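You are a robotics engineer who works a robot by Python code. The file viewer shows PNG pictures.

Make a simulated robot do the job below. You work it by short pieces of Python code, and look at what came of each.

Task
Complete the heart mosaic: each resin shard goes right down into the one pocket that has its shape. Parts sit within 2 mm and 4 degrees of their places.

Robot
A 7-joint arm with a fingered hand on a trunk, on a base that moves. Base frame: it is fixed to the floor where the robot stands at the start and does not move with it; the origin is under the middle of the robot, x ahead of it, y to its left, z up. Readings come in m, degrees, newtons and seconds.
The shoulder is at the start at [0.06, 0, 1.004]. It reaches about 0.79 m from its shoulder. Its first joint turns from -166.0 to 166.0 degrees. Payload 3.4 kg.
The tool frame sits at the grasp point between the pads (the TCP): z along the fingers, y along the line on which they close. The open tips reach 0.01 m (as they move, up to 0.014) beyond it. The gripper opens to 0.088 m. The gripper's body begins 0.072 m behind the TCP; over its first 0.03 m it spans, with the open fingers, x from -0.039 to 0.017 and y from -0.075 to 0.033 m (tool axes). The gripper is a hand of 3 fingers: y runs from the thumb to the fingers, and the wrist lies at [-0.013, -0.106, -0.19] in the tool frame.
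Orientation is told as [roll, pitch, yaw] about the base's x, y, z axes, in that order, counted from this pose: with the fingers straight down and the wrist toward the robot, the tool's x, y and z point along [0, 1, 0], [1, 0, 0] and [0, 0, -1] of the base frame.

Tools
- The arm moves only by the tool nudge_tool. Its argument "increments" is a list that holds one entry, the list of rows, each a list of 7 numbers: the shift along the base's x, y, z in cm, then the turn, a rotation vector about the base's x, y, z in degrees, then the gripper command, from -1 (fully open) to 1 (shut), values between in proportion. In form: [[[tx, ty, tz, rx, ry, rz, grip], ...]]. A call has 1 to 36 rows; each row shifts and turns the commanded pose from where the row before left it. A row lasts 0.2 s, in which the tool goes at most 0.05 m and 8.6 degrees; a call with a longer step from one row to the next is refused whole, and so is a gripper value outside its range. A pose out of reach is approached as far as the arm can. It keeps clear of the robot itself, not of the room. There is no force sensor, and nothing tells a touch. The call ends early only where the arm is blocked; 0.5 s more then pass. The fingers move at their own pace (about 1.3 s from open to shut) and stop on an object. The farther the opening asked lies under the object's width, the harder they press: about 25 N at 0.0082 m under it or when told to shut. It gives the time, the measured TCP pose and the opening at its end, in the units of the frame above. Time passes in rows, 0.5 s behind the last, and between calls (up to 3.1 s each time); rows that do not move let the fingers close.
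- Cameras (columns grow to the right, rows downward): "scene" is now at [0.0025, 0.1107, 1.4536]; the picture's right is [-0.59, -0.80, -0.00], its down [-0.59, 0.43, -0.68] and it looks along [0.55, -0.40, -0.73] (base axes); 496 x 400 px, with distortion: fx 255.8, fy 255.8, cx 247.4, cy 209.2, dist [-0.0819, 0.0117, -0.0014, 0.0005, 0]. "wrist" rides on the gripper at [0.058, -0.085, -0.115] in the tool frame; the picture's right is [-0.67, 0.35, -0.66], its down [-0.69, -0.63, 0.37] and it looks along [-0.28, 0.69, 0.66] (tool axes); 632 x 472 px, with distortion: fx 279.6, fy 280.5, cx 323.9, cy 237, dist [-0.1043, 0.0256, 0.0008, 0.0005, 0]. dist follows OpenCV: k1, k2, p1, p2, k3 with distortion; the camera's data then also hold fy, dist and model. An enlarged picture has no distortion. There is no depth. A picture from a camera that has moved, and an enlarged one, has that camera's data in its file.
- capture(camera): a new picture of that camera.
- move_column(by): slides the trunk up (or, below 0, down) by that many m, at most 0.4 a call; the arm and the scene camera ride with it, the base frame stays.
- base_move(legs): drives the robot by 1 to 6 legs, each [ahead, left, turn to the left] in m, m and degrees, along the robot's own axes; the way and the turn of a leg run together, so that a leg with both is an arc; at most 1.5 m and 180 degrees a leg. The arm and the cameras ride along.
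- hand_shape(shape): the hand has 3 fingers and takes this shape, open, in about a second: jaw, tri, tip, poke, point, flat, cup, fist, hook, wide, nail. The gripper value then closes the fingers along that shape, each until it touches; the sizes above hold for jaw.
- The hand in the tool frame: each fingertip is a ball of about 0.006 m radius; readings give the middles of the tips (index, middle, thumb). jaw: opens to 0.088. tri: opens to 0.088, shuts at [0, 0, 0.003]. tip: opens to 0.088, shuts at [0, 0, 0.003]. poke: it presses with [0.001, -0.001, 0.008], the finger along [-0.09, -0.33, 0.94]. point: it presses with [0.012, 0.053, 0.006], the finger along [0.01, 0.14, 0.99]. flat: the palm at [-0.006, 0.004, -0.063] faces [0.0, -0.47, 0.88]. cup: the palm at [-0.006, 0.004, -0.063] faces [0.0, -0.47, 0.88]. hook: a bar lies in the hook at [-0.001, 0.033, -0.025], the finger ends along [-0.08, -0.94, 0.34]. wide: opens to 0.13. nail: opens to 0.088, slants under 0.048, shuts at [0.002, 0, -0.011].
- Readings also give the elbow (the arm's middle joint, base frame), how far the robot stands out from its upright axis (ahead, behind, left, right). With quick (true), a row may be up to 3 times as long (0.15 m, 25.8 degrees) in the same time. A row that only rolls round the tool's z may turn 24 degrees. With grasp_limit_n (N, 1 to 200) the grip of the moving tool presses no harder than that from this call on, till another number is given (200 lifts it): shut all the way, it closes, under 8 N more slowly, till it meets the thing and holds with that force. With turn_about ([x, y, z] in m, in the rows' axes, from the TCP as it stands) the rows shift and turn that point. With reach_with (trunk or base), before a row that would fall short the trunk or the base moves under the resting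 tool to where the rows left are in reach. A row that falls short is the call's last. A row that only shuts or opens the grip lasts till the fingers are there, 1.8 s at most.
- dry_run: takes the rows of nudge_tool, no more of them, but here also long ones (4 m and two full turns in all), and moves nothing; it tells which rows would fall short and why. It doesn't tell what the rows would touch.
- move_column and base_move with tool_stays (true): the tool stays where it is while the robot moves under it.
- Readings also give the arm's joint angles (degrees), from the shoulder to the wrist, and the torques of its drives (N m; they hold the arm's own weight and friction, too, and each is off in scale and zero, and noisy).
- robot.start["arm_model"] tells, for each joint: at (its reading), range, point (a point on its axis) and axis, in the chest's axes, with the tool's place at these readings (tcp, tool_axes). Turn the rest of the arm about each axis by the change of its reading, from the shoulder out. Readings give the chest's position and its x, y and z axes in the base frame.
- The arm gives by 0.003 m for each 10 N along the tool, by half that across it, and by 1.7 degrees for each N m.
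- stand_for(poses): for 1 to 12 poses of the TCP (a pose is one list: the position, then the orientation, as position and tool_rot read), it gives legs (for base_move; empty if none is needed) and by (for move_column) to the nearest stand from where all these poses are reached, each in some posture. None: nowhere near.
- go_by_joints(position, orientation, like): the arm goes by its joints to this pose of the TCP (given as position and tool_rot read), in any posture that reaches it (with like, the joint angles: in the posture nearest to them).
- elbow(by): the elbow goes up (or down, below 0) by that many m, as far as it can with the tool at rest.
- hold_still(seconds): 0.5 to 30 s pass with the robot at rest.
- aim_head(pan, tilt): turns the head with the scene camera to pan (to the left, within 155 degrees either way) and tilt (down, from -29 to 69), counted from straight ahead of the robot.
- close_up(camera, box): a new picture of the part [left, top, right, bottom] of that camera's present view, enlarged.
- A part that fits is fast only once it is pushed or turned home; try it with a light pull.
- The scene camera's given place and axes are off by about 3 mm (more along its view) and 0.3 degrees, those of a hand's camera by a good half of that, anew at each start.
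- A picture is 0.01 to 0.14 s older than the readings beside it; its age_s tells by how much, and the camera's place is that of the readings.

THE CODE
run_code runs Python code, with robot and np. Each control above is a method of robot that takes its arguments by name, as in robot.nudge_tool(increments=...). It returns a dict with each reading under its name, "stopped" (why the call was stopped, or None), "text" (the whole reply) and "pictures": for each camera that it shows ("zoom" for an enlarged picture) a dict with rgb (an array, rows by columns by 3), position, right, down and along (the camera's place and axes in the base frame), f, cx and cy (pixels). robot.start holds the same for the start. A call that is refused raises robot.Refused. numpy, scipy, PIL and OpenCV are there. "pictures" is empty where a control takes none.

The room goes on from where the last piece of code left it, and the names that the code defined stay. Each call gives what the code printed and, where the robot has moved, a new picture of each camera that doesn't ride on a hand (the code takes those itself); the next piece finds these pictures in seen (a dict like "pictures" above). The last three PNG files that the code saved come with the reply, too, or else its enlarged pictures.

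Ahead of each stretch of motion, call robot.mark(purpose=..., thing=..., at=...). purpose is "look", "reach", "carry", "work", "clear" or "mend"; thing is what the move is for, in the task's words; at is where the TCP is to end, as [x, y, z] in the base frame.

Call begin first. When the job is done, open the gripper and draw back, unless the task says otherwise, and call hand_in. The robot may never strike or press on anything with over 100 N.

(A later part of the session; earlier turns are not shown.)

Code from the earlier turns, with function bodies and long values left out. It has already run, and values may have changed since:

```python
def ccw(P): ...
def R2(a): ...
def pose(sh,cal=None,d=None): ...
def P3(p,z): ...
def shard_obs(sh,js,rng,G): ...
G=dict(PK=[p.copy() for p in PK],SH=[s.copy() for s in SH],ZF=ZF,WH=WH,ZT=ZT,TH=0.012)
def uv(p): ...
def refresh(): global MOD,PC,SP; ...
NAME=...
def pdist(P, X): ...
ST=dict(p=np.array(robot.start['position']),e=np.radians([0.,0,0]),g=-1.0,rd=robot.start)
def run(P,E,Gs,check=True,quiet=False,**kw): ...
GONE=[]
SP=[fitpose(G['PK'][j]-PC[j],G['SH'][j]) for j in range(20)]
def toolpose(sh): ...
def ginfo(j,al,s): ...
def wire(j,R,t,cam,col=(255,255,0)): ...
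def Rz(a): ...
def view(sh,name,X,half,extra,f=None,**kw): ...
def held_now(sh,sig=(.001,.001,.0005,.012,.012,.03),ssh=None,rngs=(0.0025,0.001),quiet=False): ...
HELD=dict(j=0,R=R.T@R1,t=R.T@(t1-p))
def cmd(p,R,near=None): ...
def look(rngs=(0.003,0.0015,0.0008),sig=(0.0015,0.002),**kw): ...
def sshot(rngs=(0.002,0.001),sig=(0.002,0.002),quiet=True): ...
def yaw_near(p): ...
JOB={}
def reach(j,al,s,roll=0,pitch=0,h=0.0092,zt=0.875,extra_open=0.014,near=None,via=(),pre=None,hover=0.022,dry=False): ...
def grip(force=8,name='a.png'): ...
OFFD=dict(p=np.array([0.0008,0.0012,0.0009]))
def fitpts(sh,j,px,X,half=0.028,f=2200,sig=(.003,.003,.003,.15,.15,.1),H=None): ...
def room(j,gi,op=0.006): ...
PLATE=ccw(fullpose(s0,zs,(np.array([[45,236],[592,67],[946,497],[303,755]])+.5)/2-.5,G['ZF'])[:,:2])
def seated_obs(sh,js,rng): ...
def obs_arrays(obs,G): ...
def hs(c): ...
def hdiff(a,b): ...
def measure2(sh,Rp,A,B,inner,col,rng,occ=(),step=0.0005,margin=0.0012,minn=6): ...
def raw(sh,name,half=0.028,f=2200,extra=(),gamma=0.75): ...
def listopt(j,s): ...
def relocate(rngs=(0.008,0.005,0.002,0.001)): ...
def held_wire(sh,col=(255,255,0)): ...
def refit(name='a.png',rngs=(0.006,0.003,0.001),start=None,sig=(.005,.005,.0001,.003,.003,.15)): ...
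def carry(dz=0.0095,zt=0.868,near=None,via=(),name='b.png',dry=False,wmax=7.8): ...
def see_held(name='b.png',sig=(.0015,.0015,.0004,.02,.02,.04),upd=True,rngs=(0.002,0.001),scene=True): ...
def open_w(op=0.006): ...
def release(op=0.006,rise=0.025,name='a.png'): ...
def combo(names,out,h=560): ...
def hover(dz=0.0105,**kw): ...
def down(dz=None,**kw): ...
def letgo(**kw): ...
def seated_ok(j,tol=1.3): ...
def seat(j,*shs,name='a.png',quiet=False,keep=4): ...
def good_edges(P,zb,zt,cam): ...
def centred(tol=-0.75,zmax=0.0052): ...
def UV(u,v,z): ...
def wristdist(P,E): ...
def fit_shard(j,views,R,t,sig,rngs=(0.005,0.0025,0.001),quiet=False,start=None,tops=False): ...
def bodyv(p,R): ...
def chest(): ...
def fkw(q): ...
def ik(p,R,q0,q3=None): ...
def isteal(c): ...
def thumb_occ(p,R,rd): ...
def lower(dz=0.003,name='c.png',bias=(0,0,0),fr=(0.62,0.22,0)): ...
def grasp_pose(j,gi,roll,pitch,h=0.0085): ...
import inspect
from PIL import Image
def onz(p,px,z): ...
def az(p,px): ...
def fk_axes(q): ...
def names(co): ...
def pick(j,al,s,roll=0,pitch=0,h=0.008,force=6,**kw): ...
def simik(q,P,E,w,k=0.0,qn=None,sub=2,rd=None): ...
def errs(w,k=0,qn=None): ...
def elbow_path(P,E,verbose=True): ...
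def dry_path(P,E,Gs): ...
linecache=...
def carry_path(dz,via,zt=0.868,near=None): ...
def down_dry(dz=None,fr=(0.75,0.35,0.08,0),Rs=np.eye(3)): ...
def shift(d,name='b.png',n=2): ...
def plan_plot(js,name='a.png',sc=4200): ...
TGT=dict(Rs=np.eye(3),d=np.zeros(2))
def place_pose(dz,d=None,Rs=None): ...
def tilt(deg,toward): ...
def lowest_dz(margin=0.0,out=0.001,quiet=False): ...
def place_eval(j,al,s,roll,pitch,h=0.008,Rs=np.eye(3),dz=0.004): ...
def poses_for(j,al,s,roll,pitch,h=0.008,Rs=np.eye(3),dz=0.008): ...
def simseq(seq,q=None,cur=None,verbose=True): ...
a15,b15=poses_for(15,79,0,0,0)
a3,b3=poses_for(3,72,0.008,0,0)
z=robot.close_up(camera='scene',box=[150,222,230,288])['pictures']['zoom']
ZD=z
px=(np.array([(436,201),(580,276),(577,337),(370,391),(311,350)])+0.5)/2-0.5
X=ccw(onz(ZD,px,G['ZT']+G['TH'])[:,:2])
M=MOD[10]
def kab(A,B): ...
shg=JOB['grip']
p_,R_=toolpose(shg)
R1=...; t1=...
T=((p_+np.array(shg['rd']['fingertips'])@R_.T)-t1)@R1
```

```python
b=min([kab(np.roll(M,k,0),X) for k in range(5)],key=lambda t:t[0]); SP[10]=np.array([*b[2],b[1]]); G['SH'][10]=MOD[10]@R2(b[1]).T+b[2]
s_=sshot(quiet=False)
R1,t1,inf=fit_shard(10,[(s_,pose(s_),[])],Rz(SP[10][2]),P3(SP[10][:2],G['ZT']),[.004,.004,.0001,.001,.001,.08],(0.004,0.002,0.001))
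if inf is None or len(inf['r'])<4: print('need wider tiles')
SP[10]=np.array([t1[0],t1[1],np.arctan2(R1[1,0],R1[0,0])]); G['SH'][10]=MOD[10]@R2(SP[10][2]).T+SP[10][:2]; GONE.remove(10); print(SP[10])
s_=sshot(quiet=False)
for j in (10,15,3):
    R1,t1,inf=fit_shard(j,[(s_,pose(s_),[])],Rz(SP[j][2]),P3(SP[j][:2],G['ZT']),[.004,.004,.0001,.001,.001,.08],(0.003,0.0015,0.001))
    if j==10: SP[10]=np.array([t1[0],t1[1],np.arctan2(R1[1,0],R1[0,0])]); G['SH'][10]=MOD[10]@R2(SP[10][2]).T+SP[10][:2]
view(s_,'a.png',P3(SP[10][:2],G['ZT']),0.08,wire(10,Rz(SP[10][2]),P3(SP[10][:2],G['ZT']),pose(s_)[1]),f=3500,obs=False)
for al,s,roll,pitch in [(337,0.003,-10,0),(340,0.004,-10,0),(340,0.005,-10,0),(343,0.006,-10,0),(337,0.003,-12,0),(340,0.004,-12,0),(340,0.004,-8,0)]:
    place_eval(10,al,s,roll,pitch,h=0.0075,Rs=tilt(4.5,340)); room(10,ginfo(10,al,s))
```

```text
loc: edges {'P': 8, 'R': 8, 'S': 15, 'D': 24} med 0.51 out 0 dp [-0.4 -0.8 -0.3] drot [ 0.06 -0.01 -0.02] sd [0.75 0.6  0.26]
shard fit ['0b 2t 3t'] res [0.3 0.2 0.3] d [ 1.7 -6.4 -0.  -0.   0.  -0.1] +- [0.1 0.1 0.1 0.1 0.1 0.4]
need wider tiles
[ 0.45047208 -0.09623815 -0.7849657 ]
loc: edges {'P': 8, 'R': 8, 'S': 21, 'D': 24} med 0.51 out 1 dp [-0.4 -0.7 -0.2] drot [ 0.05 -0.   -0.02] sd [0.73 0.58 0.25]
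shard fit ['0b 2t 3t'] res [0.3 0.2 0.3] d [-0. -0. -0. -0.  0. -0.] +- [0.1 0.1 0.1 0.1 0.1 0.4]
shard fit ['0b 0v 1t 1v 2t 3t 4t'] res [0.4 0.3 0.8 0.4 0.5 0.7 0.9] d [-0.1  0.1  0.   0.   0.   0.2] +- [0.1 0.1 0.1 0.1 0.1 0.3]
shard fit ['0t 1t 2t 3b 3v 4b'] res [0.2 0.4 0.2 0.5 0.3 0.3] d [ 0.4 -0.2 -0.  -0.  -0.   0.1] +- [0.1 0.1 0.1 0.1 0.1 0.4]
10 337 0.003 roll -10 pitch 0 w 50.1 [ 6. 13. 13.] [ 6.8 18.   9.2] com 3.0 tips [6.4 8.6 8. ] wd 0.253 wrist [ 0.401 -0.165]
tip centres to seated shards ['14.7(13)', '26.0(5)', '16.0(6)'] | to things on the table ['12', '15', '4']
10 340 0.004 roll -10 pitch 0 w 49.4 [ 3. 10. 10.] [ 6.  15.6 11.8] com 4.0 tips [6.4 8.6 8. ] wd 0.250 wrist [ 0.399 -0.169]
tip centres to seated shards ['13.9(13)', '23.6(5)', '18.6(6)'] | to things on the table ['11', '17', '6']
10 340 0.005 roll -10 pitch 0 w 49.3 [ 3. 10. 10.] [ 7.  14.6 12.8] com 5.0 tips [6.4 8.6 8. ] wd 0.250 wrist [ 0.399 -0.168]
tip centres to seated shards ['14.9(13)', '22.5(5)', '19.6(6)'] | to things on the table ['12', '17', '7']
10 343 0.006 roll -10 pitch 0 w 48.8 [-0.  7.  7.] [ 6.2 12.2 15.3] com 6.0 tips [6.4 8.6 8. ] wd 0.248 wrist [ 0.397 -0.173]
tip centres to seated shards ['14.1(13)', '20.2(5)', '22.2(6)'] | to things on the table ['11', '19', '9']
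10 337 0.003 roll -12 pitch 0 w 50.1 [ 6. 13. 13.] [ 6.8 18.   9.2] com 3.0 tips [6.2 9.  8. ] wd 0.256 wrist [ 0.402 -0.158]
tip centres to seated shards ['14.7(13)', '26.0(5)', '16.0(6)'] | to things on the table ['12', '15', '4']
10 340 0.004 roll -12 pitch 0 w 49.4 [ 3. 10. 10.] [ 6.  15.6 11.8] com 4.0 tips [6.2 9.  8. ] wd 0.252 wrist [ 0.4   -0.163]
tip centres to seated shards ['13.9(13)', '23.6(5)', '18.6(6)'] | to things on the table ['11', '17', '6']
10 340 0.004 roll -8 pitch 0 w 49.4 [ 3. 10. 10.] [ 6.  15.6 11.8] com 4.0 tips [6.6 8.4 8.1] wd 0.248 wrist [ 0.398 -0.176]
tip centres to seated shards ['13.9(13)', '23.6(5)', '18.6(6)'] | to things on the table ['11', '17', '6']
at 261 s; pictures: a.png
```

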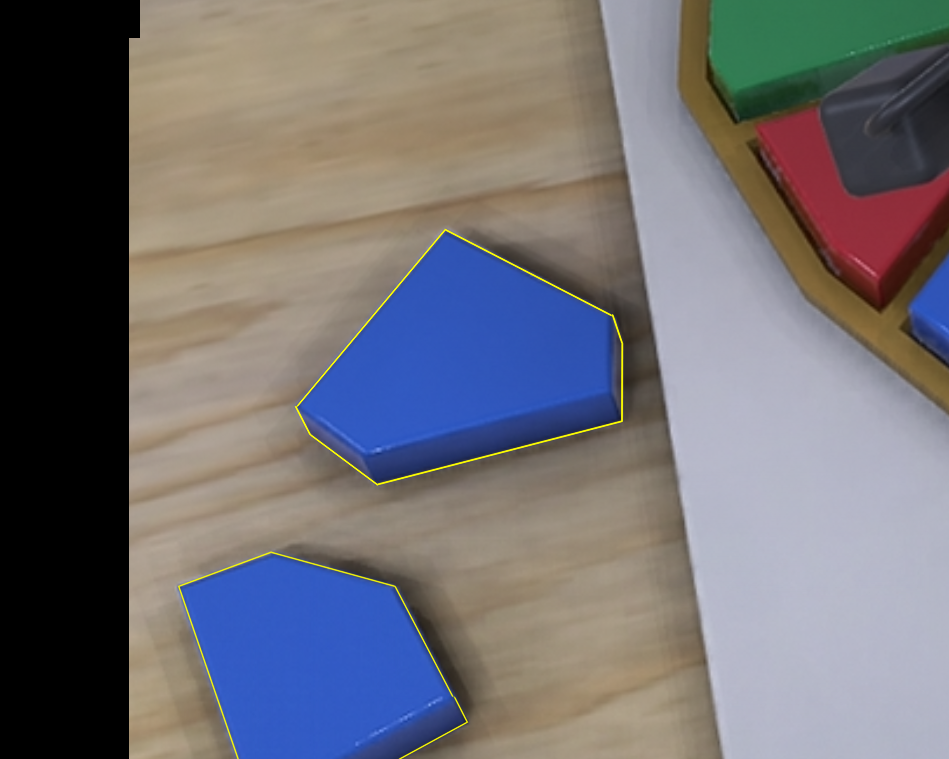

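```python
PURP={}
def mark(purpose,thing,at): robot.mark(purpose=PURP.get(purpose,purpose),thing=thing,at=at)
for n in ('reach','carry'):
    src=inspect.getsource(globals()[n]).replace("robot.mark(","mark(")
    fn='<re2_%s>'%n; linecache.cache[fn]=(len(src),None,src.splitlines(True),fn); exec(compile(src,fn,'exec'),globals())
TGT['Rs']=np.eye(3); OFFD['p']=np.array([0.0003,0.0017,-0.0006])
place_eval(10,343,0.007,-10,0,h=0.0075,Rs=tilt(4,340)); room(10,ginfo(10,343,0.007))
reach(10,343,0.007,roll=-10,pitch=0,h=0.0075,extra_open=0.011,dry=True)
a10,b10=poses_for(10,343,0.007,-10,0,h=0.0075,Rs=tilt(4,340))
simseq([('pick10',a10),('place10',b10),('pick3',a3),('place3',b3),('pick15',a15),('place15',b15)])
```

```text
10 343 0.007 roll -10 pitch 0 w 48.7 [-0.  7.  7.] [ 7.2 11.2 16.3] com 7.0 tips [6.4 8.6 8. ] wd 0.246 wrist [ 0.396 -0.171]
tip centres to seated shards ['15.1(13)', '19.2(5)', '23.2(6)'] | to things on the table ['12', '20', '10']
grasp 10 w 48.7 [-0.  7.  7.] [ 7.2 11.2 16.3] skew -1.7
yaw -18 -> -62
every row is in reach
elbow foreseen: end [ 0.237 -0.082] z 1.210 min v -0.212 min z 1.210 q [-63.  30. -14. 104. -31.  66. 114.] wrist dist 0.257..0.409
pick10 yaw -62 elbow [ 0.242 -0.071] min v -0.224 q [-63.  33. -14. 104. -31.  64. 115.] wd 0.255..0.412 end 0.409 err 0.1
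place10 yaw -17 elbow [ 0.19  -0.211] min v -0.236 q [-44.   0. -32. 144. -72.  17.  80.] wd 0.247..0.412 end 0.247 err 0.0
pick3 yaw -64 elbow [ 0.346 -0.097] min v -0.236 q [-37.  53. -26.  73. -20.  48.  87.] wd 0.248..0.503 end 0.500 err 0.1
place3 yaw 72 elbow [ 0.262 -0.405] min v -0.405 q [ 68.  52.  69. 109. -14.  50. -84.] wd 0.361..0.503 end 0.389 err 0.1
pick15 yaw 92 elbow [ 0.331 -0.299] min v -0.403 q [ 34.  44.  70. 126. -11.  27. -69.] wd 0.324..0.392 end 0.324 err 0.0
place15 yaw 79 elbow [ 0.185 -0.418] min v -0.418 q [ 91.  49.  82. 132. -16.  48. -88.] wd 0.290..0.329 end 0.298 err 0.0
at 261 s; pictures: scene
```

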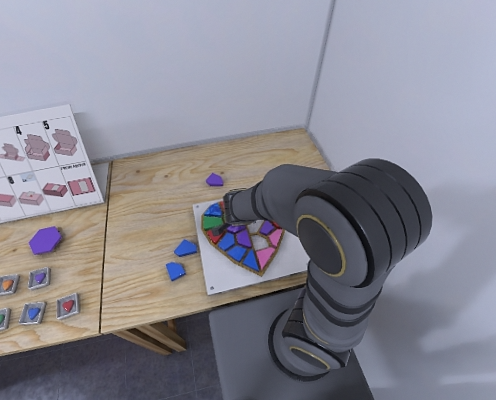

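```python
PURP['reach']='mend'
sh=reach(10,343,0.007,roll=-10,pitch=0,h=0.0075,extra_open=0.011); PURP.clear()
view(sh,'a.png',toolpose(sh)[0]-[0,0,0.015],0.06,[],f=1200)
pg,Rg=grasp_pose(10,JOB['gi'],-10,0,0.0075); T=pg+np.array(ST['rd']['fingertips'])@Rg.T
print('w',ST['rd']['grip_width'],'tips to plate',[round(float(pdist(PLATE,t[None,:2])[0][0]*1e3),1) for t in T],'to 15',[round(float(pdist(G['SH'][15],t[None,:2])[0][0]*1e3),1) for t in T],'to 10',[round(float(pdist(G['SH'][10],t[None,:2])[0][0]*1e3),1) for t in T],'z',((T[:,2]-G['ZT'])*1e3).round(1))
```

```text
grasp 10 w 48.7 [-0.  7.  7.] [ 7.2 11.2 16.3] skew -1.7
yaw -18 -> -62
loc: edges {'P': 1, 'R': 9, 'S': 19, 'D': 11} med 0.75 out 1 dp [-0.1 -2.4 -0.3] drot [-0.06  0.04 -0.06] sd [0.1  0.11 0.08]
tool seen [ 0.457  -0.0921  0.8349] [-61.41 -10.2    0.26] off mm [ 0.52  1.66 -0.18] deg [0.14 0.3  0.56]
q [-66.2, 31.3, -18.4, 102.8, -28.1, 65.4, 110.9] trunk [-0.476, 0.114]
shard fit ['0t 0v 1t 2t 3b 3v 4b'] res [0.5 0.1 0.3 1.5 0.2 0.6 0.7] d [ 0.   0.1 -0.1  0.   0.  -0.2] +- [0.1 0.1 0.1 0.1 0.1 0.3]
w 0.0599 tips to plate [19.3, 10.6, 72.4] to 15 [87.2, 82.0, 15.9] to 10 [15.9, 13.5, 10.2] z [7.1 9.2 8.2]
at 264 s; pictures: scene, a.png
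```

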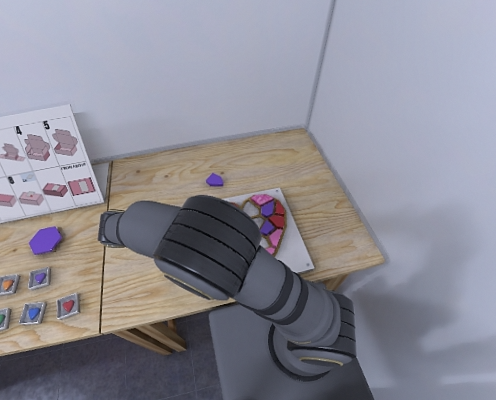

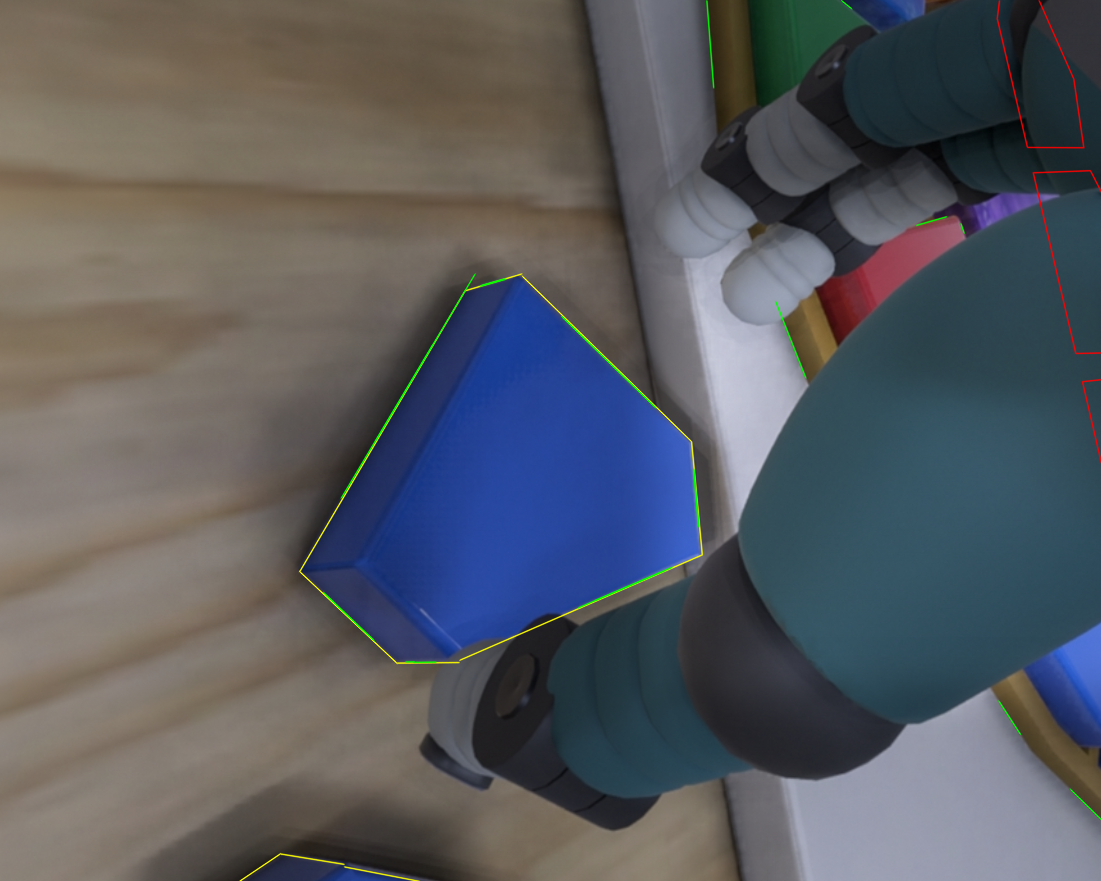

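```python
grip(8,'a.png')
sh=JOB['grip']; p_,R_=toolpose(sh); T=(np.array(ST['rd']['fingertips'])-HELD['t'])@HELD['R']; print('tips in shard frame',(T*1e3).round(1),'dist to edge',[round(float(pdist(MOD[10],t[None,:2])[0][0]*1e3),1) for t in T])
```

```text
loc: edges {'P': 3, 'R': 9, 'S': 13, 'D': 11} med 0.69 out 1 dp [-0.4 -0.3  0.3] drot [ 0.02  0.05 -0.08] sd [0.09 0.14 0.08]
tool seen [ 0.4565 -0.0937  0.8124] [-62.1   -9.93  -0.2 ] off mm [ 0.26  0.06 -0.24] deg [-0.    0.14  0.44]
w 0.0446 miss mm [-0.3 -1.6 -0.1] tip heights [7.1 9.1 8.1] [[0.0048, 0.0263, 0.0026], [-0.0086, 0.0289, 0.0029], [-0.0004, -0.0289, 0.0023]]
shard fit ['2t 3b 3v 4b'] res [0.6 0.3 0.1 0.2] d [ 3.2 -1.2 -0.  -0.   0.  -2.1] +- [0.1 0.1 0.1 0.2 0.2 0.4]
grasp centre in tool [ 0.6 -0.8  1.3]
tips in shard frame [[ 25.6   4.5   7.1]
 [ 24.7  -8.9   9.1]
 [-29.   14.    8.1]] dist to edge [3.4, 4.9, 3.7]
at 266 s; pictures: scene, a.png
```

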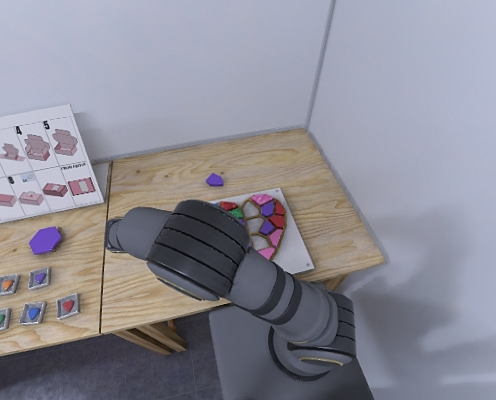

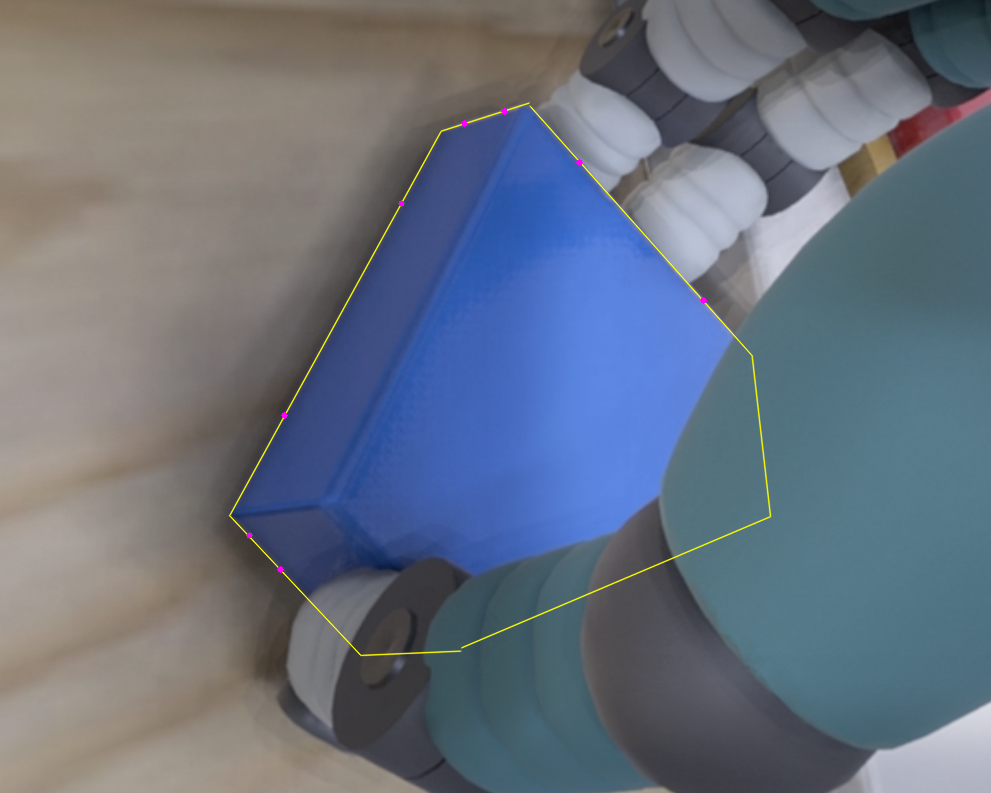

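```python
TGT['Rs']=tilt(4,340); mark('carry',NAME[10]+' shard',cmd(*place_pose(0.005))[0].round(4).tolist())
p0=ST['p'].copy(); run([p0+[0,0,z] for z in (0.003,0.009,0.017,0.023)],[ST['e']]*4,[1]*4)
sh=look(); H0=dict(HELD); p_,R_=toolpose(sh); R1,t1,p_,R_=held_now(sh,sig=(.0015,.0015,.001,.03,.03,.04),rngs=(0.003,0.0015,0.001))
raw(sh,'a.png',0.038,1600,extra=wire(10,R_@H0['R'],p_+R_@H0['t'],pose(sh)[1],(0,255,255))+wire(10,R1,t1,pose(sh)[1]))
T=((p_+np.array(ST['rd']['fingertips'])@R_.T)-t1)@R1; print('tips in shard frame',(T*1e3).round(1))
```

```text
4 rows; t 267.4 pos [0.4579, -0.0915, 0.8367] rot [-9.9, -0.2, -62.0] w 0.0439 tips [[0.0048, 0.0263, 0.0026], [-0.0086, 0.0289, 0.0029], [-0.0004, -0.0289, 0.0023]] q [-66.5, 31.2, -18.6, 102.9, -28.3, 65.7, 111.7] trunk [-0.476, 0.114] stopped None | err mm [1.6 2.3 1.1]
loc: edges {'P': 2, 'R': 9, 'S': 12, 'D': 10} med 0.53 out 1 dp [ 0.2 -1.5  0.1] drot [ 0.02  0.08 -0.01] sd [0.11 0.16 0.08]
shard fit ['2t 3b 3v 4b'] res [0.3 0.7 0.5 0. ] d [ 0.   0.1 -0.2  0.3  0.1 -0.2] +- [0.5 0.5 0.7 0.7 0.9 0.6]
shard to pocket mm [ 19.94 202.3   10.24] deg [  0.32  -0.05 -47.26] gaps [ 118.18  181.89    8.47 -214.04  -31.95]
tips in shard frame [[ 25.6   4.6   7.3]
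 [ 24.7  -8.9   9.4]
 [-29.1  13.8   8.2]]
at 267 s; pictures: scene, a.png
```

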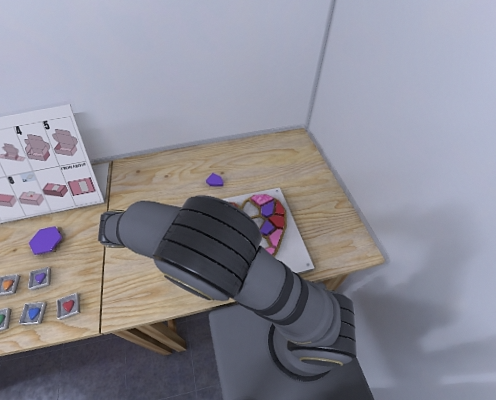

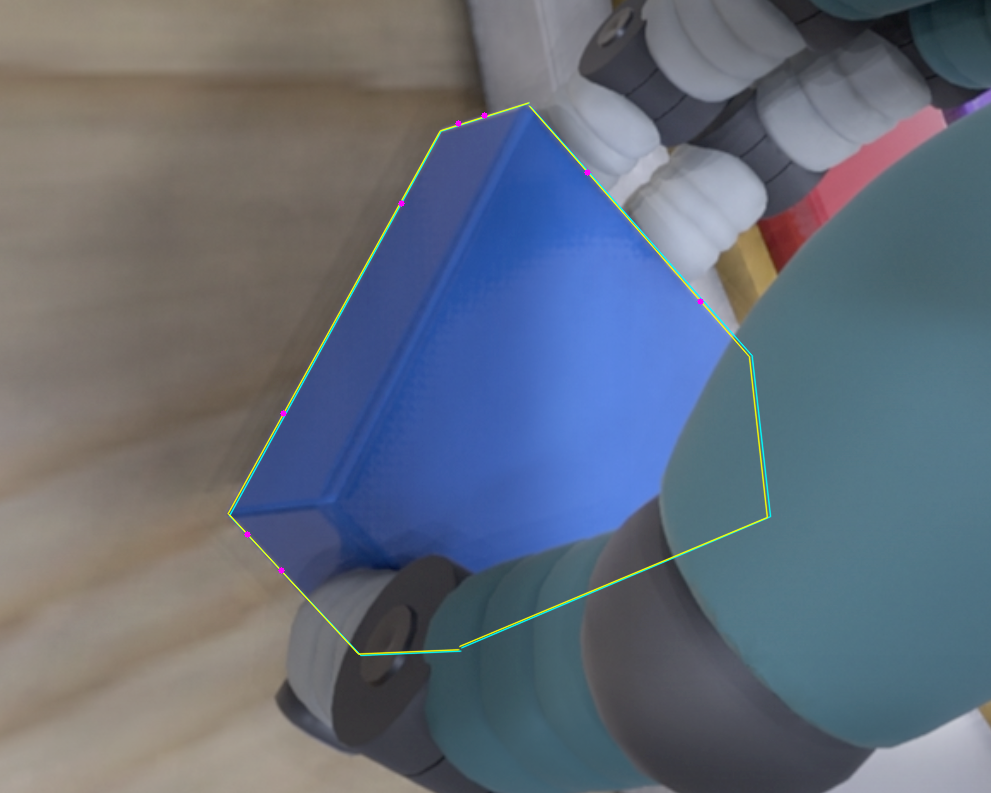

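```python
HELD.update(R=R_.T@R1,t=R_.T@(t1-p_)); OFFD['p']=np.array([0.0002,0.0015,-0.0004]); print(lowest_dz(-0.0005))
carry(dz=0.014,zt=0.86,dry=True); sh=hover(dz=0.014,zt=0.86); print(lowest_dz(-0.0005)); down_dry()
```

```text
tips over shard foot [7.3 9.4 8.2] lowest dz [4.5 2.7 0.7] corner heights [6.4 3.6 2.8 3.3 6.5]
0.004483190268146524
yaw -63 -> -15 12 rows
every row is in reach
elbow foreseen: end [ 0.182 -0.219] z 1.264 min v -0.230 min z 1.212 q [-49.  -2. -39. 145. -73.  17.  77.] wrist dist 0.243..0.405
yaw -63 -> -15 12 rows
q [-47.1, -1.3, -36.5, 143.7, -69.0, 16.6, 72.9] elbow [0.1367, -0.2503, 1.2635] trunk [-0.476, 0.114]
loc: edges {'P': 11, 'R': 10, 'S': 8, 'D': 40} med 0.71 out 7 dp [-0.2 -0.1 -0.6] drot [-0.08  0.01  0.03] sd [0.07 0.07 0.03]
tool seen [ 0.4338 -0.2972  0.8407] [-14.54  -9.94   4.08] off mm [ 1.62 -1.06  0.54] deg [0.01 0.47 0.3 ]
as held: mm [ 1.37 -2.55 14.94] deg [1.37 4.24 0.3 ]
shard fit ['2t 3b 3v 4b', '0b 4b'] res [0.2 0.3 0.9 0.1 1.8 0.5] d [-0.  -0.1  0.4 -0.9  0.7 -0.6] +- [0.4 0.3 0.5 0.7 0.6 0.5]
shard to pocket mm [ 1.37 -2.68 15.34] deg [ 0.46  4.95 -0.25] gaps [ 0.08 -2.38 -1.21  2.81  2.82]
w 0.0434 tips over floor [20.4 22.5 25.6]
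tips over shard foot [7.3 9.4 7.6] lowest dz [4.5 2.6 1.2] corner heights [6.4 3.6 2.8 3.3 6.5]
0.004475941775080452
tips over shard foot [7.3 9.4 7.6] lowest dz [4.5 2.6 1.2] corner heights [6.4 3.6 2.8 3.3 6.5]
[-14.6  -9.   -1.3]
every row is in reach
elbow foreseen: end [ 0.184 -0.216] z 1.264 min v -0.224 min z 1.264 q [ -47.   -1.  -35.  147. -107.   17.  113.] wrist dist 0.222..0.223
at 270 s; pictures: scene, a.png
```

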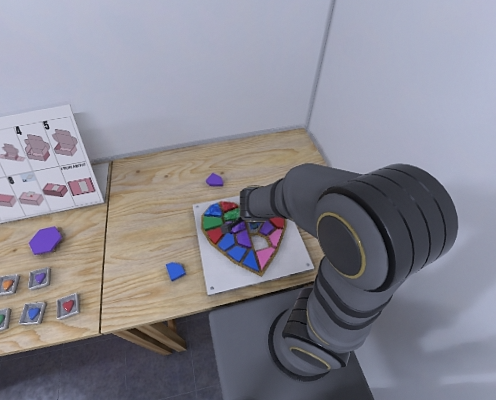

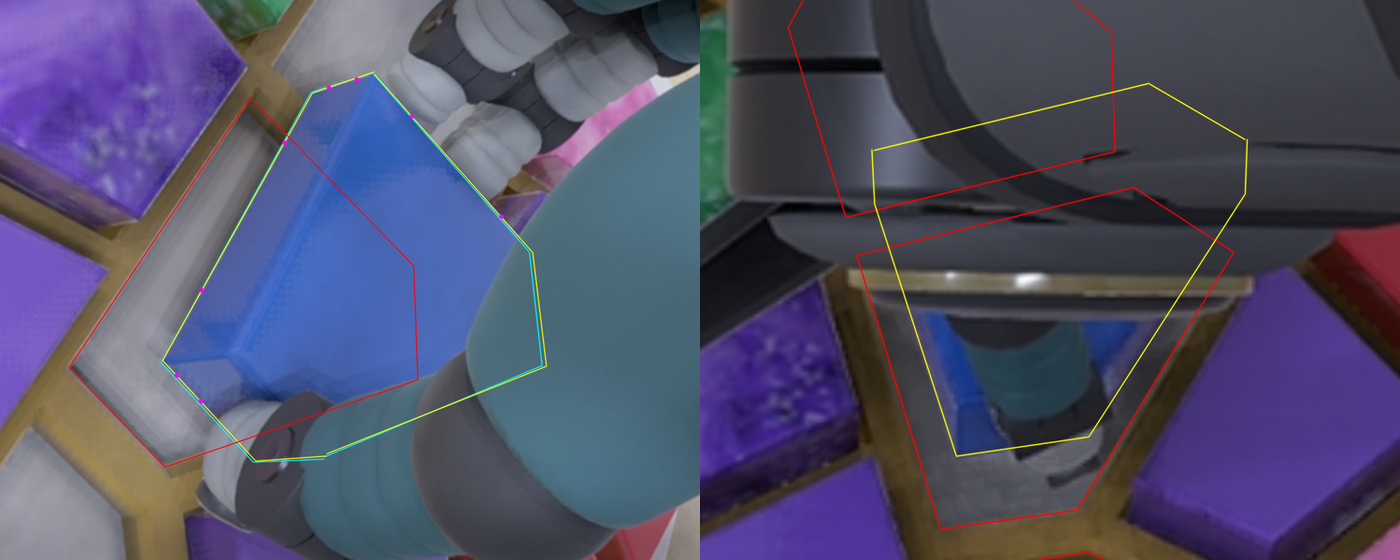

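```python
TGT['Rs']=tilt(5,350); dz=lowest_dz(-0.0003); down_dry(dz,Rs=None); sh=down(dz=max(dz,0.0058)); print(ST['rd']['joint angles'],centred(tol=-0.5,zmax=0.007))
```

```text
tips over shard foot [7.3 9.4 7.6] lowest dz [5.3 3.3 1. ] corner heights [7.7 4.7 3.4 3.4 7.5]
[-14.6  -9.4   3.7]
every row is in reach
elbow foreseen: end [ 0.189 -0.211] z 1.263 min v -0.218 min z 1.263 q [-47.   0. -36. 145. -79.  15.  84.] wrist dist 0.240..0.241
loc: edges {'P': 10, 'R': 10, 'S': 8, 'D': 39} med 0.78 out 4 dp [ 0.5 -0.9 -0. ] drot [ 0.08 -0.01 -0.02] sd [0.07 0.07 0.03]
tool seen [ 0.4322 -0.2928  0.8315] [-14.04  -9.41   3.82] off mm [1.43 0.68 0.8 ] deg [0.04 0.12 0.53]
as held: mm [-0.09  1.75  6.06] deg [0.88 4.57 0.23]
shard fit ['2t 3b 3v 4b', '0b 4b'] res [0.2 0.2 1.1 0.2 0.7 0.4] d [ 0.2 -0.5 -0.   1.  -0.1  1.4] +- [0.3 0.3 0.3 0.6 0.5 0.5]
shard to pocket mm [0.1 1.3 6. ] deg [1.93 4.5  1.55] gaps [ 0.9   1.46  0.26 -1.23 -0.06]
w 0.0434 tips over floor [11.4 13.3 16.8]
NOT centred -1.226925973488363
[-47.1, 0.5, -36.1, 144.7, -76.3, 14.5, 81.3] False
at 272 s; pictures: scene, b.png
```

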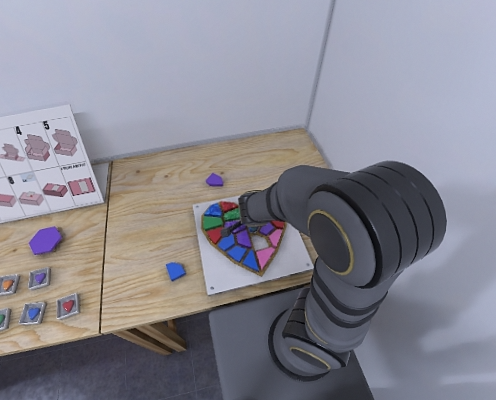

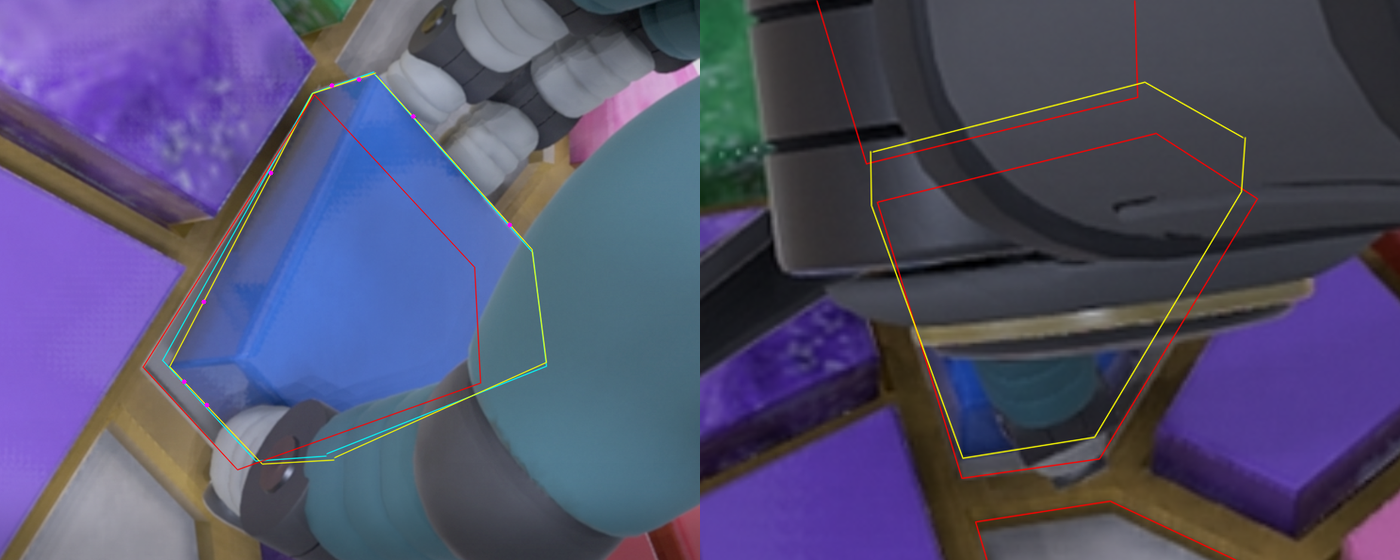

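```python
def shift(d,dyaw=0,name='b.png',n=2):
    d=np.array(d); de=np.radians([dyaw,0,0])
    run([ST['p']+d*(i+1)/n for i in range(n)],[ST['e']+de*(i+1)/n for i in range(n)],[1]*n,quiet=True)
    R1,t1=JOB['pose']; p_,R_=toolpose(JOB['last']); HELD.update(R=R_.T@R1,t=R_.T@(t1-p_))
    sh=see_held('t1.png',upd=False,rngs=(0.0012,0.0008)); combo(['t1.png','s_t1.png'],name); return sh
sh=shift([-0.0001,-0.0008,-0.0005],dyaw=-1.3)
if centred(tol=-0.6,zmax=0.007): letgo(op=0.006); TGT['Rs']=np.eye(3)
```

```text
loc: edges {'P': 10, 'R': 10, 'S': 8, 'D': 40} med 0.9 out 5 dp [-0.1 -0.7 -0.1] drot [ 0.01 -0.   -0.1 ] sd [0.07 0.07 0.03]
tool seen [ 0.4315 -0.2927  0.8312] [-15.09  -9.21   3.98] off mm [0.87 1.65 1.09] deg [0.27 0.22 0.76]
as held: mm [-0.72  1.5   5.76] deg [2.2  4.59 0.49]
shard fit ['2t 3b 3v 4b', '0b 4b'] res [0.2 0.7 0.7 0.3 0.4 0.5] d [ 0.1  0.6 -0.1  0.4 -0.5 -0.8] +- [0.3 0.3 0.3 0.6 0.5 0.5]
shard to pocket mm [-0.65  2.07  5.67] deg [ 2.54  4.14 -0.34] gaps [ 1.07  2.81  1.53 -1.39 -0.53]
w 0.0434 tips over floor [11.1 12.7 16. ]
NOT centred -1.391405513032129
at 272 s; pictures: scene, b.png
```

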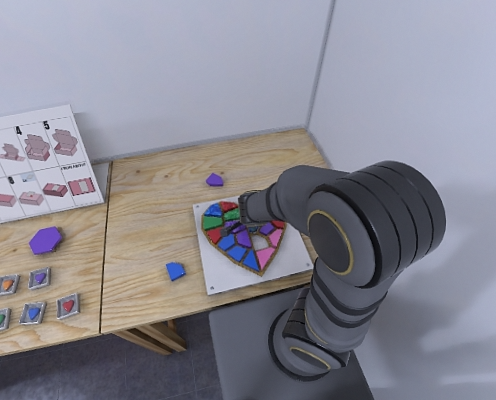

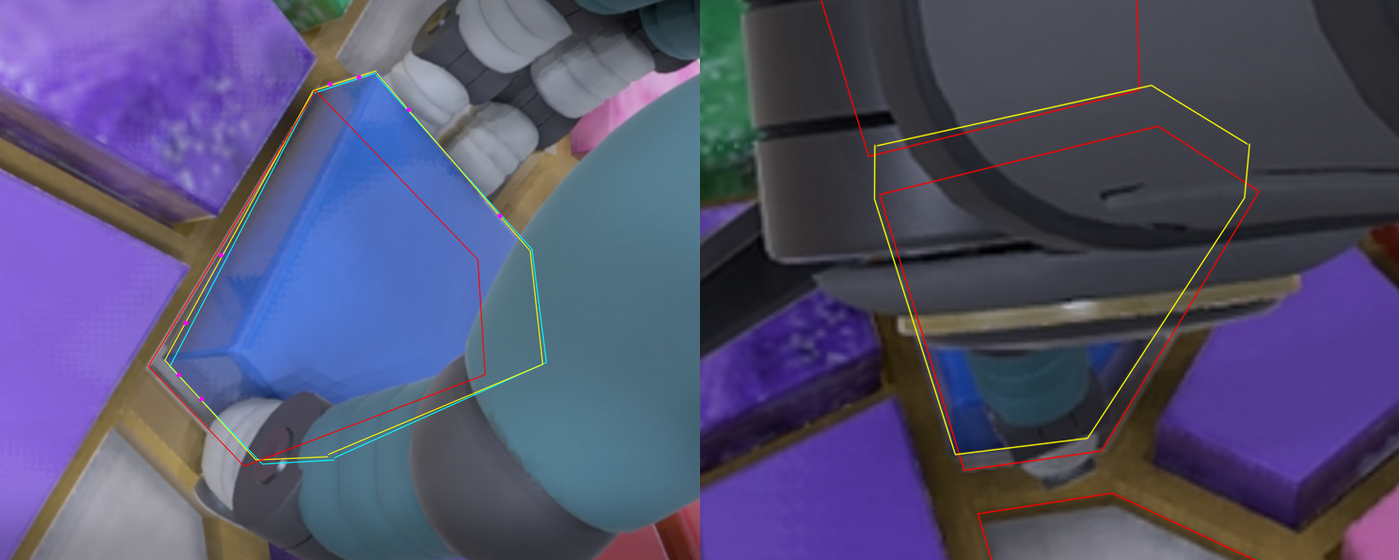

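```python
sh=shift([0.0006,-0.0018,0.0002])
if centred(tol=-0.6,zmax=0.007): letgo(op=0.006); TGT['Rs']=np.eye(3)
```

```text
loc: edges {'P': 11, 'R': 10, 'S': 8, 'D': 39} med 0.84 out 5 dp [-0.3 -0.1 -1.3] drot [-0.08  0.02 -0.01] sd [0.07 0.07 0.03]
tool seen [ 0.4323 -0.2958  0.8313] [-15.12  -9.26   4.1 ] off mm [1.04 0.28 0.96] deg [0.26 0.35 0.74]
as held: mm [ 0.1  -1.1   5.75] deg [ 2.53  4.27 -0.37]
shard fit ['2t 3b 3v 4b', '0b 4b'] res [0.5 1.9 1.2 0.2 0.8 0.7] d [-0.2 -0.2  0.  -0.  -0.5 -0.2] +- [0.3 0.3 0.3 0.6 0.5 0.5]
shard to pocket mm [-0.12 -1.25  5.78] deg [ 2.47  3.75 -0.58] gaps [-0.5  -0.45  0.34  1.63  0.95]
w 0.0434 tips over floor [11.1 12.7 16.2]
loc: edges {'P': 9, 'R': 9, 'S': 8, 'D': 39} med 0.7 out 4 dp [-0.2 -0.5 -0.5] drot [-0.06 -0.1  -0.06] sd [0.08 0.08 0.03]
tool seen [ 0.4314 -0.2976  0.8549] [-15.16  -9.3    4.17] off mm [ 0.11 -1.48 -0.46] deg [0.23 0.42 0.7 ]
shard fit ['2t', '0t 0v 1t 2t 3v'] res [1.2 0.4 0.5 0.4 0.4 0.5] d [ 0.   0.1 -0.1 -0.6  0.1  0.2] +- [0.2 0.3 0.4 0.5 1.4 0.3]
seat 10 corner heights [-0.1  0.3  0.2 -0.3 -0.3] +-0.4 | flat fit [0.07 0.12] 0.3 deg edges 6 res med 0.6 max 1.8 min gap 0.37
at 275 s; pictures: scene, c.png
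```

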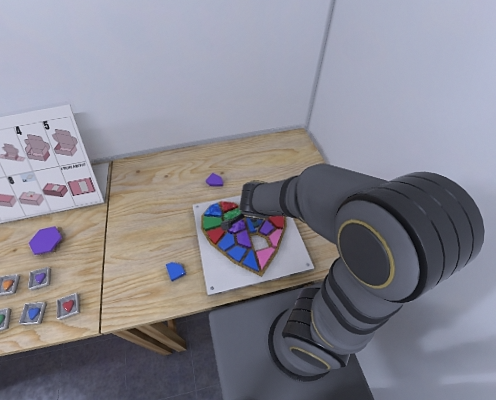

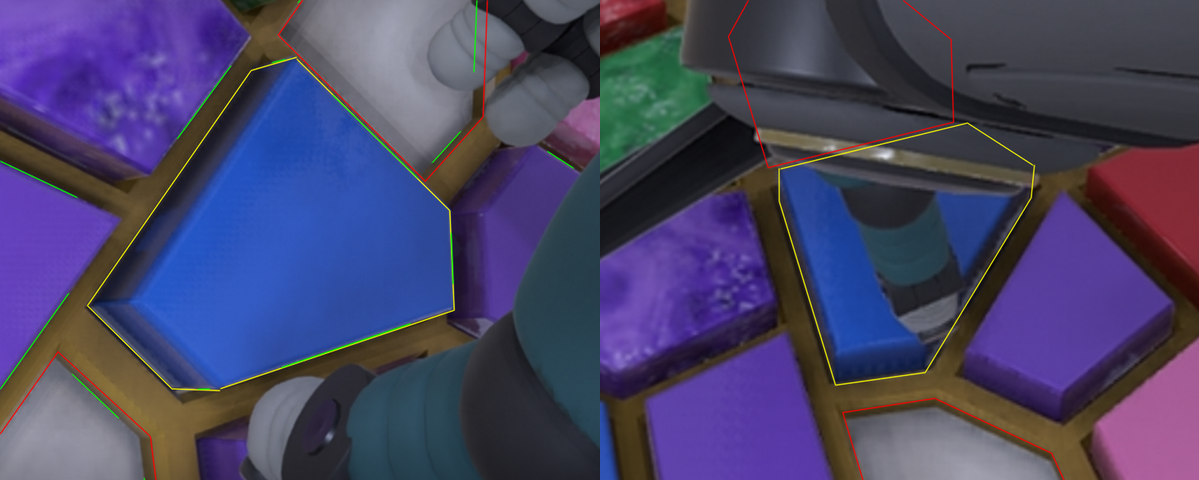

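```python
for al,s in [(45,-0.008),(45,-0.006),(48,-0.005),(48,-0.006),(50,-0.004),(52,-0.003),(42,-0.008),(42,-0.009),(72,0.008),(72,0.006),(70,0.006),(75,0.008),(93,0)]:
    place_eval(3,al,s,0,0,h=0.008); room(3,ginfo(3,al,s))
plan_plot([(3,45,-0.007),(3,72,0.007),(15,79,0)])
print(ST['rd']['joint angles'])
```

```text
3 45 -0.008 roll 0 pitch 0 w 45.6 [18. -5. -5.] [5.4 5.3 7.3] com 8.0 tips [8.1 8.  8.9] wd 0.357 wrist [ 0.499 -0.306]
tip centres to seated shards ['0.0(6)', '8.2(1)', '21.8(1)'] | to things on the table ['75', '94', '80']
3 45 -0.006 roll 0 pitch 0 w 46.4 [18. -5. -5.] [7.5 3.3 9.3] com 6.0 tips [8.1 8.  8.9] wd 0.355 wrist [ 0.497 -0.305]
tip centres to seated shards ['0.0(6)', '6.2(1)', '19.9(1)'] | to things on the table ['77', '96', '82']
3 48 -0.005 roll 0 pitch 0 w 46.4 [15. -8. -8.] [ 6.8  0.8 11.8] com 5.0 tips [8.1 8.  8.9] wd 0.359 wrist [ 0.501 -0.306]
tip centres to seated shards ['0.0(6)', '3.7(1)', '17.2(1)'] | to things on the table ['76', '99', '85']
3 48 -0.006 roll 0 pitch 0 w 46.0 [15. -8. -8.] [ 5.8  1.8 10.8] com 6.0 tips [8.1 8.  8.9] wd 0.360 wrist [ 0.502 -0.307]
tip centres to seated shards ['0.0(6)', '4.5(1)', '18.2(1)'] | to things on the table ['75', '98', '84']
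3 50 -0.004 roll 0 pitch 0 w 46.6 [ 13.   2. -10.] [ 6.8  0.  13. ] com 4.0 tips [8.1 8.  8.9] wd 0.362 wrist [ 0.504 -0.307]
tip centres to seated shards ['0.0(6)', '2.3(1)', '15.1(1)'] | to things on the table ['75', '102', '87']
3 52 -0.003 roll 0 pitch 0 w 46.5 [ 11.  19. -12.] [ 6.7  0.  11. ] com 3.0 tips [8.1 8.  8.9] wd 0.364 wrist [ 0.507 -0.308]
tip centres to seated shards ['0.0(6)', '3.1(5)', '13.0(1)'] | to things on the table ['75', '104', '90']
3 42 -0.008 roll 0 pitch 0 w 46.2 [21. -2. -2.] [7.  6.8 5.9] com 8.0 tips [8.1 8.  8.9] wd 0.351 wrist [ 0.494 -0.303]
tip centres to seated shards ['0.0(6)', '9.9(1)', '23.5(1)'] | to things on the table ['77', '92', '78']
3 42 -0.009 roll 0 pitch 0 w 45.7 [21. -2. -2.] [5.9 7.8 4.9] com 9.0 tips [8.1 8.  8.9] wd 0.352 wrist [ 0.495 -0.304]
tip centres to seated shards ['0.0(6)', '10.9(1)', '24.5(1)'] | to things on the table ['76', '91', '77']
3 72 0.008 roll 0 pitch 0 w 44.3 [-9.  6.  6.] [ 7.  14.4  6.4] com 8.0 tips [8.1 8.  8.9] wd 0.390 wrist [ 0.532 -0.312]
tip centres to seated shards ['0.0(6)', '0.0(5)', '0.0(5)'] | to things on the table ['73', '122', '112']
3 72 0.006 roll 0 pitch 0 w 44.8 [-9.  6.  6.] [ 5.  16.4  4.4] com 6.0 tips [8.1 8.  8.9] wd 0.392 wrist [ 0.534 -0.312]
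tip centres to seated shards ['0.0(6)', '0.0(5)', '0.0(5)'] | to things on the table ['71', '120', '110']
3 70 0.006 roll 0 pitch 0 w 44.8 [-7.  8.  8.] [ 6.1 17.3  3.4] com 6.0 tips [8.1 8.  8.9] wd 0.388 wrist [ 0.53  -0.312]
tip centres to seated shards ['0.0(6)', '0.0(5)', '0.0(5)'] | to things on the table ['72', '119', '109']
3 75 0.008 roll 0 pitch 0 w 44.3 [-12.   3.   3.] [ 5.5 13.1  7.8] com 8.0 tips [8.1 8.  8.9] wd 0.395 wrist [ 0.537 -0.312]
tip centres to seated shards ['0.0(6)', '0.0(5)', '0.0(5)'] | to things on the table ['71', '123', '113']
3 93 0 roll 0 pitch 0 w 42.5 [ 14. -15. -15.] [ 7.8 12.2  8.1] com 0.0 tips [8.1 8.  8.9] wd 0.432 wrist [ 0.577 -0.303]
tip centres to seated shards ['0.0(2)', '0.0(5)', '0.0(5)'] | to things on the table ['59', '125', '115']
[-46.8, -5.4, -36.2, 143.6, -62.4, 19.6, 65.4]
at 275 s; pictures: a.png
```

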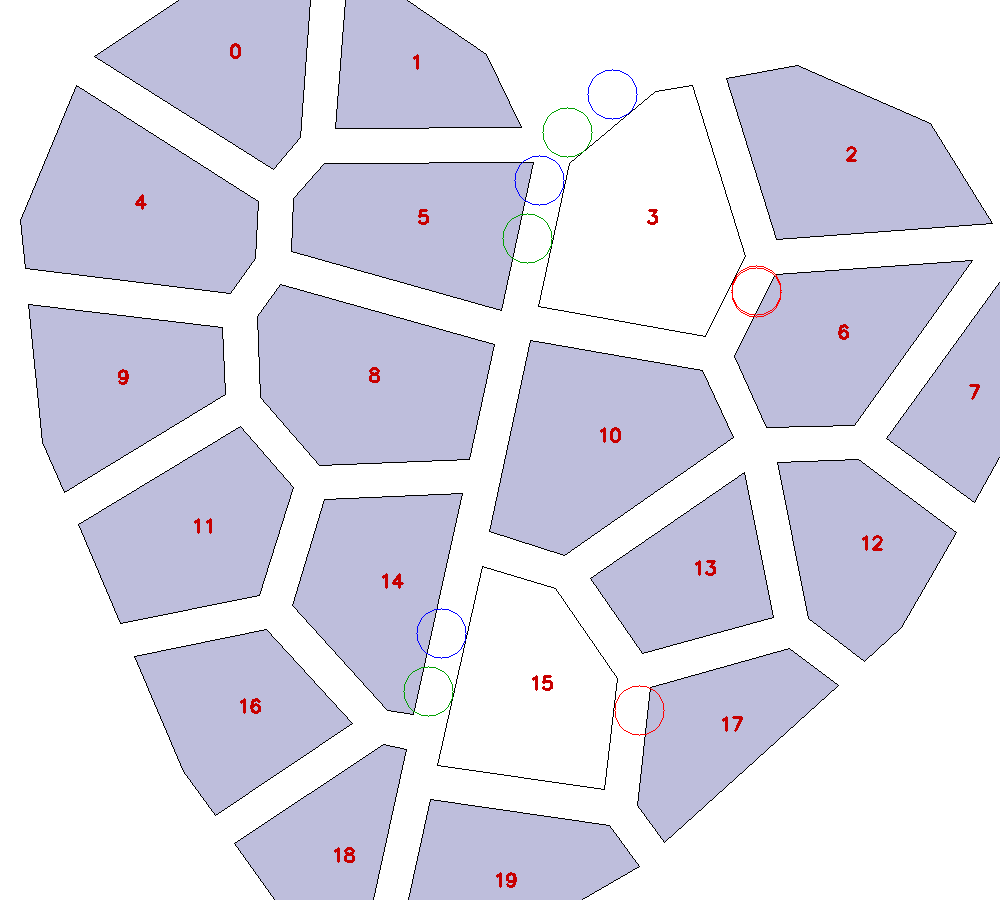

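```python
OFFD['p']=np.array([0.0004,0.0015,-0.0004]); TGT['Rs']=np.eye(3)
reach(3,72,0.008,roll=0,pitch=0,h=0.0083,dry=True)
a3,b3=poses_for(3,72,0.008,0,0); simseq([('pick3',a3),('place3',b3),('pick15',a15),('place15',b15)])
```

```text
grasp 3 w 44.3 [-9.  6.  6.] [ 7.  14.4  6.4] skew -1.4
yaw -16 -> -64
every row is in reach
elbow foreseen: end [ 0.339 -0.098] z 1.144 min v -0.229 min z 1.144 q [-38.  51. -28.  73. -19.  50.  84.] wrist dist 0.259..0.502
pick3 yaw -64 elbow [ 0.344 -0.093] min v -0.241 q [-38.  54. -28.  73. -18.  48.  86.] wd 0.247..0.504 end 0.501 err 0.1
place3 yaw 72 elbow [ 0.263 -0.403] min v -0.403 q [ 67.  52.  68. 109. -13.  49. -84.] wd 0.363..0.504 end 0.390 err 0.0
pick15 yaw 92 elbow [ 0.331 -0.297] min v -0.401 q [ 33.  44.  69. 126. -10.  27. -70.] wd 0.325..0.393 end 0.325 err 0.0
place15 yaw 79 elbow [ 0.186 -0.416] min v -0.416 q [ 90.  48.  82. 132. -15.  48. -89.] wd 0.291..0.330 end 0.299 err 0.0
at 275 s; pictures: scene
```

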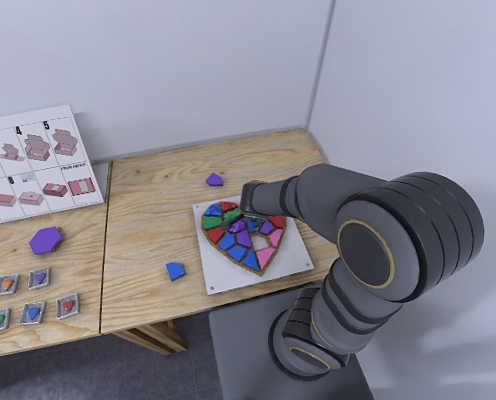

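```python
pick(3,72,0.008,roll=0,pitch=0,h=0.0083,force=8)
def tipsrel():
    T=(np.array(ST['rd']['fingertips'])-HELD['t'])@HELD['R']; M_=MOD[HELD['j']]; out=[]
    for t in T:
        A=M_; B=np.roll(M_,-1,0); L=np.linalg.norm(B-A,axis=1); D=(B-A)/L[:,None]; s=((t[:2]-A)*D).sum(1); d=np.linalg.norm(A+D*np.clip(s,0,L)[:,None]-t[:2],axis=1); i=d.argmin()
        out.append('edge %d at %.1f of %.1f, out %.1f, up %.1f'%(i,s[i]*1e3,L[i]*1e3,d[i]*1e3,t[2]*1e3))
    print(*out,sep='\n')
tipsrel()
```

```text
tip centres to seated shards ['0.0(6)', '0.0(5)', '0.0(5)'] | to things on the table ['73', '122', '112']
grasp 3 w 44.3 [-9.  6.  6.] [ 7.  14.4  6.4] skew -1.4
yaw -16 -> -64
loc: edges {'P': 4, 'R': 5, 'S': 5, 'D': 6} med 0.8 out 0 dp [-1.7 -1.2 -1.5] drot [ 0.06 -0.17  0.14] sd [0.14 0.2  0.17]
tool seen [ 0.6598 -0.2638  0.8366] [-63.56  -0.03   0.02] off mm [1.25 1.18 0.47] deg [-0.    0.04  0.87]
q [-39.1, 51.6, -30.1, 72.1, -15.7, 49.8, 82.1] trunk [-0.476, 0.114]
shard fit ['0t 1t 2b 2v 3b'] res [0.3 0.5 0.3 0.1 0.4] d [-0.  -0.  -0.  -0.  -0.   0.3] +- [0.1 0.1 0.1 0.1 0.1 0.4]
loc: edges {'P': 4, 'R': 5, 'S': 0, 'D': 2} med 0.75 out 0 dp [-1.7 -2.1 -1.1] drot [-0.05  0.05  0.1 ] sd [0.22 0.49 0.42]
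tool seen [ 0.6583 -0.2645  0.8112] [-64.51  -0.22   0.05] off mm [ 0.64  0.18 -2.02] deg [-0.05  0.26  0.78]
w 0.04 miss mm [-0.6 -1.  -2.5] tip heights [5.8 6.6 7.2] [[0.0049, 0.0248, 0.0033], [-0.0088, 0.0273, 0.0026], [-0.0001, -0.0269, 0.002]]
shard fit ['1t 2b 2v 3b'] res [1.  0.4 0.5 1.1] d [ 2.3  1.2 -0.  -0.1  0.  -0.6] +- [0.1 0.1 0.1 0.2 0.2 0.5]
grasp centre in tool [-0.8 -1.8  0.2]
elbow [ 0.34241993 -0.09038658]
edge 1 at 21.5 of 34.9, out 5.2, up 5.9
edge 1 at 7.6 of 34.9, out 6.4, up 6.6
edge 3 at 13.3 of 21.3, out 3.1, up 7.2
at 280 s; pictures: scene, a.png
```

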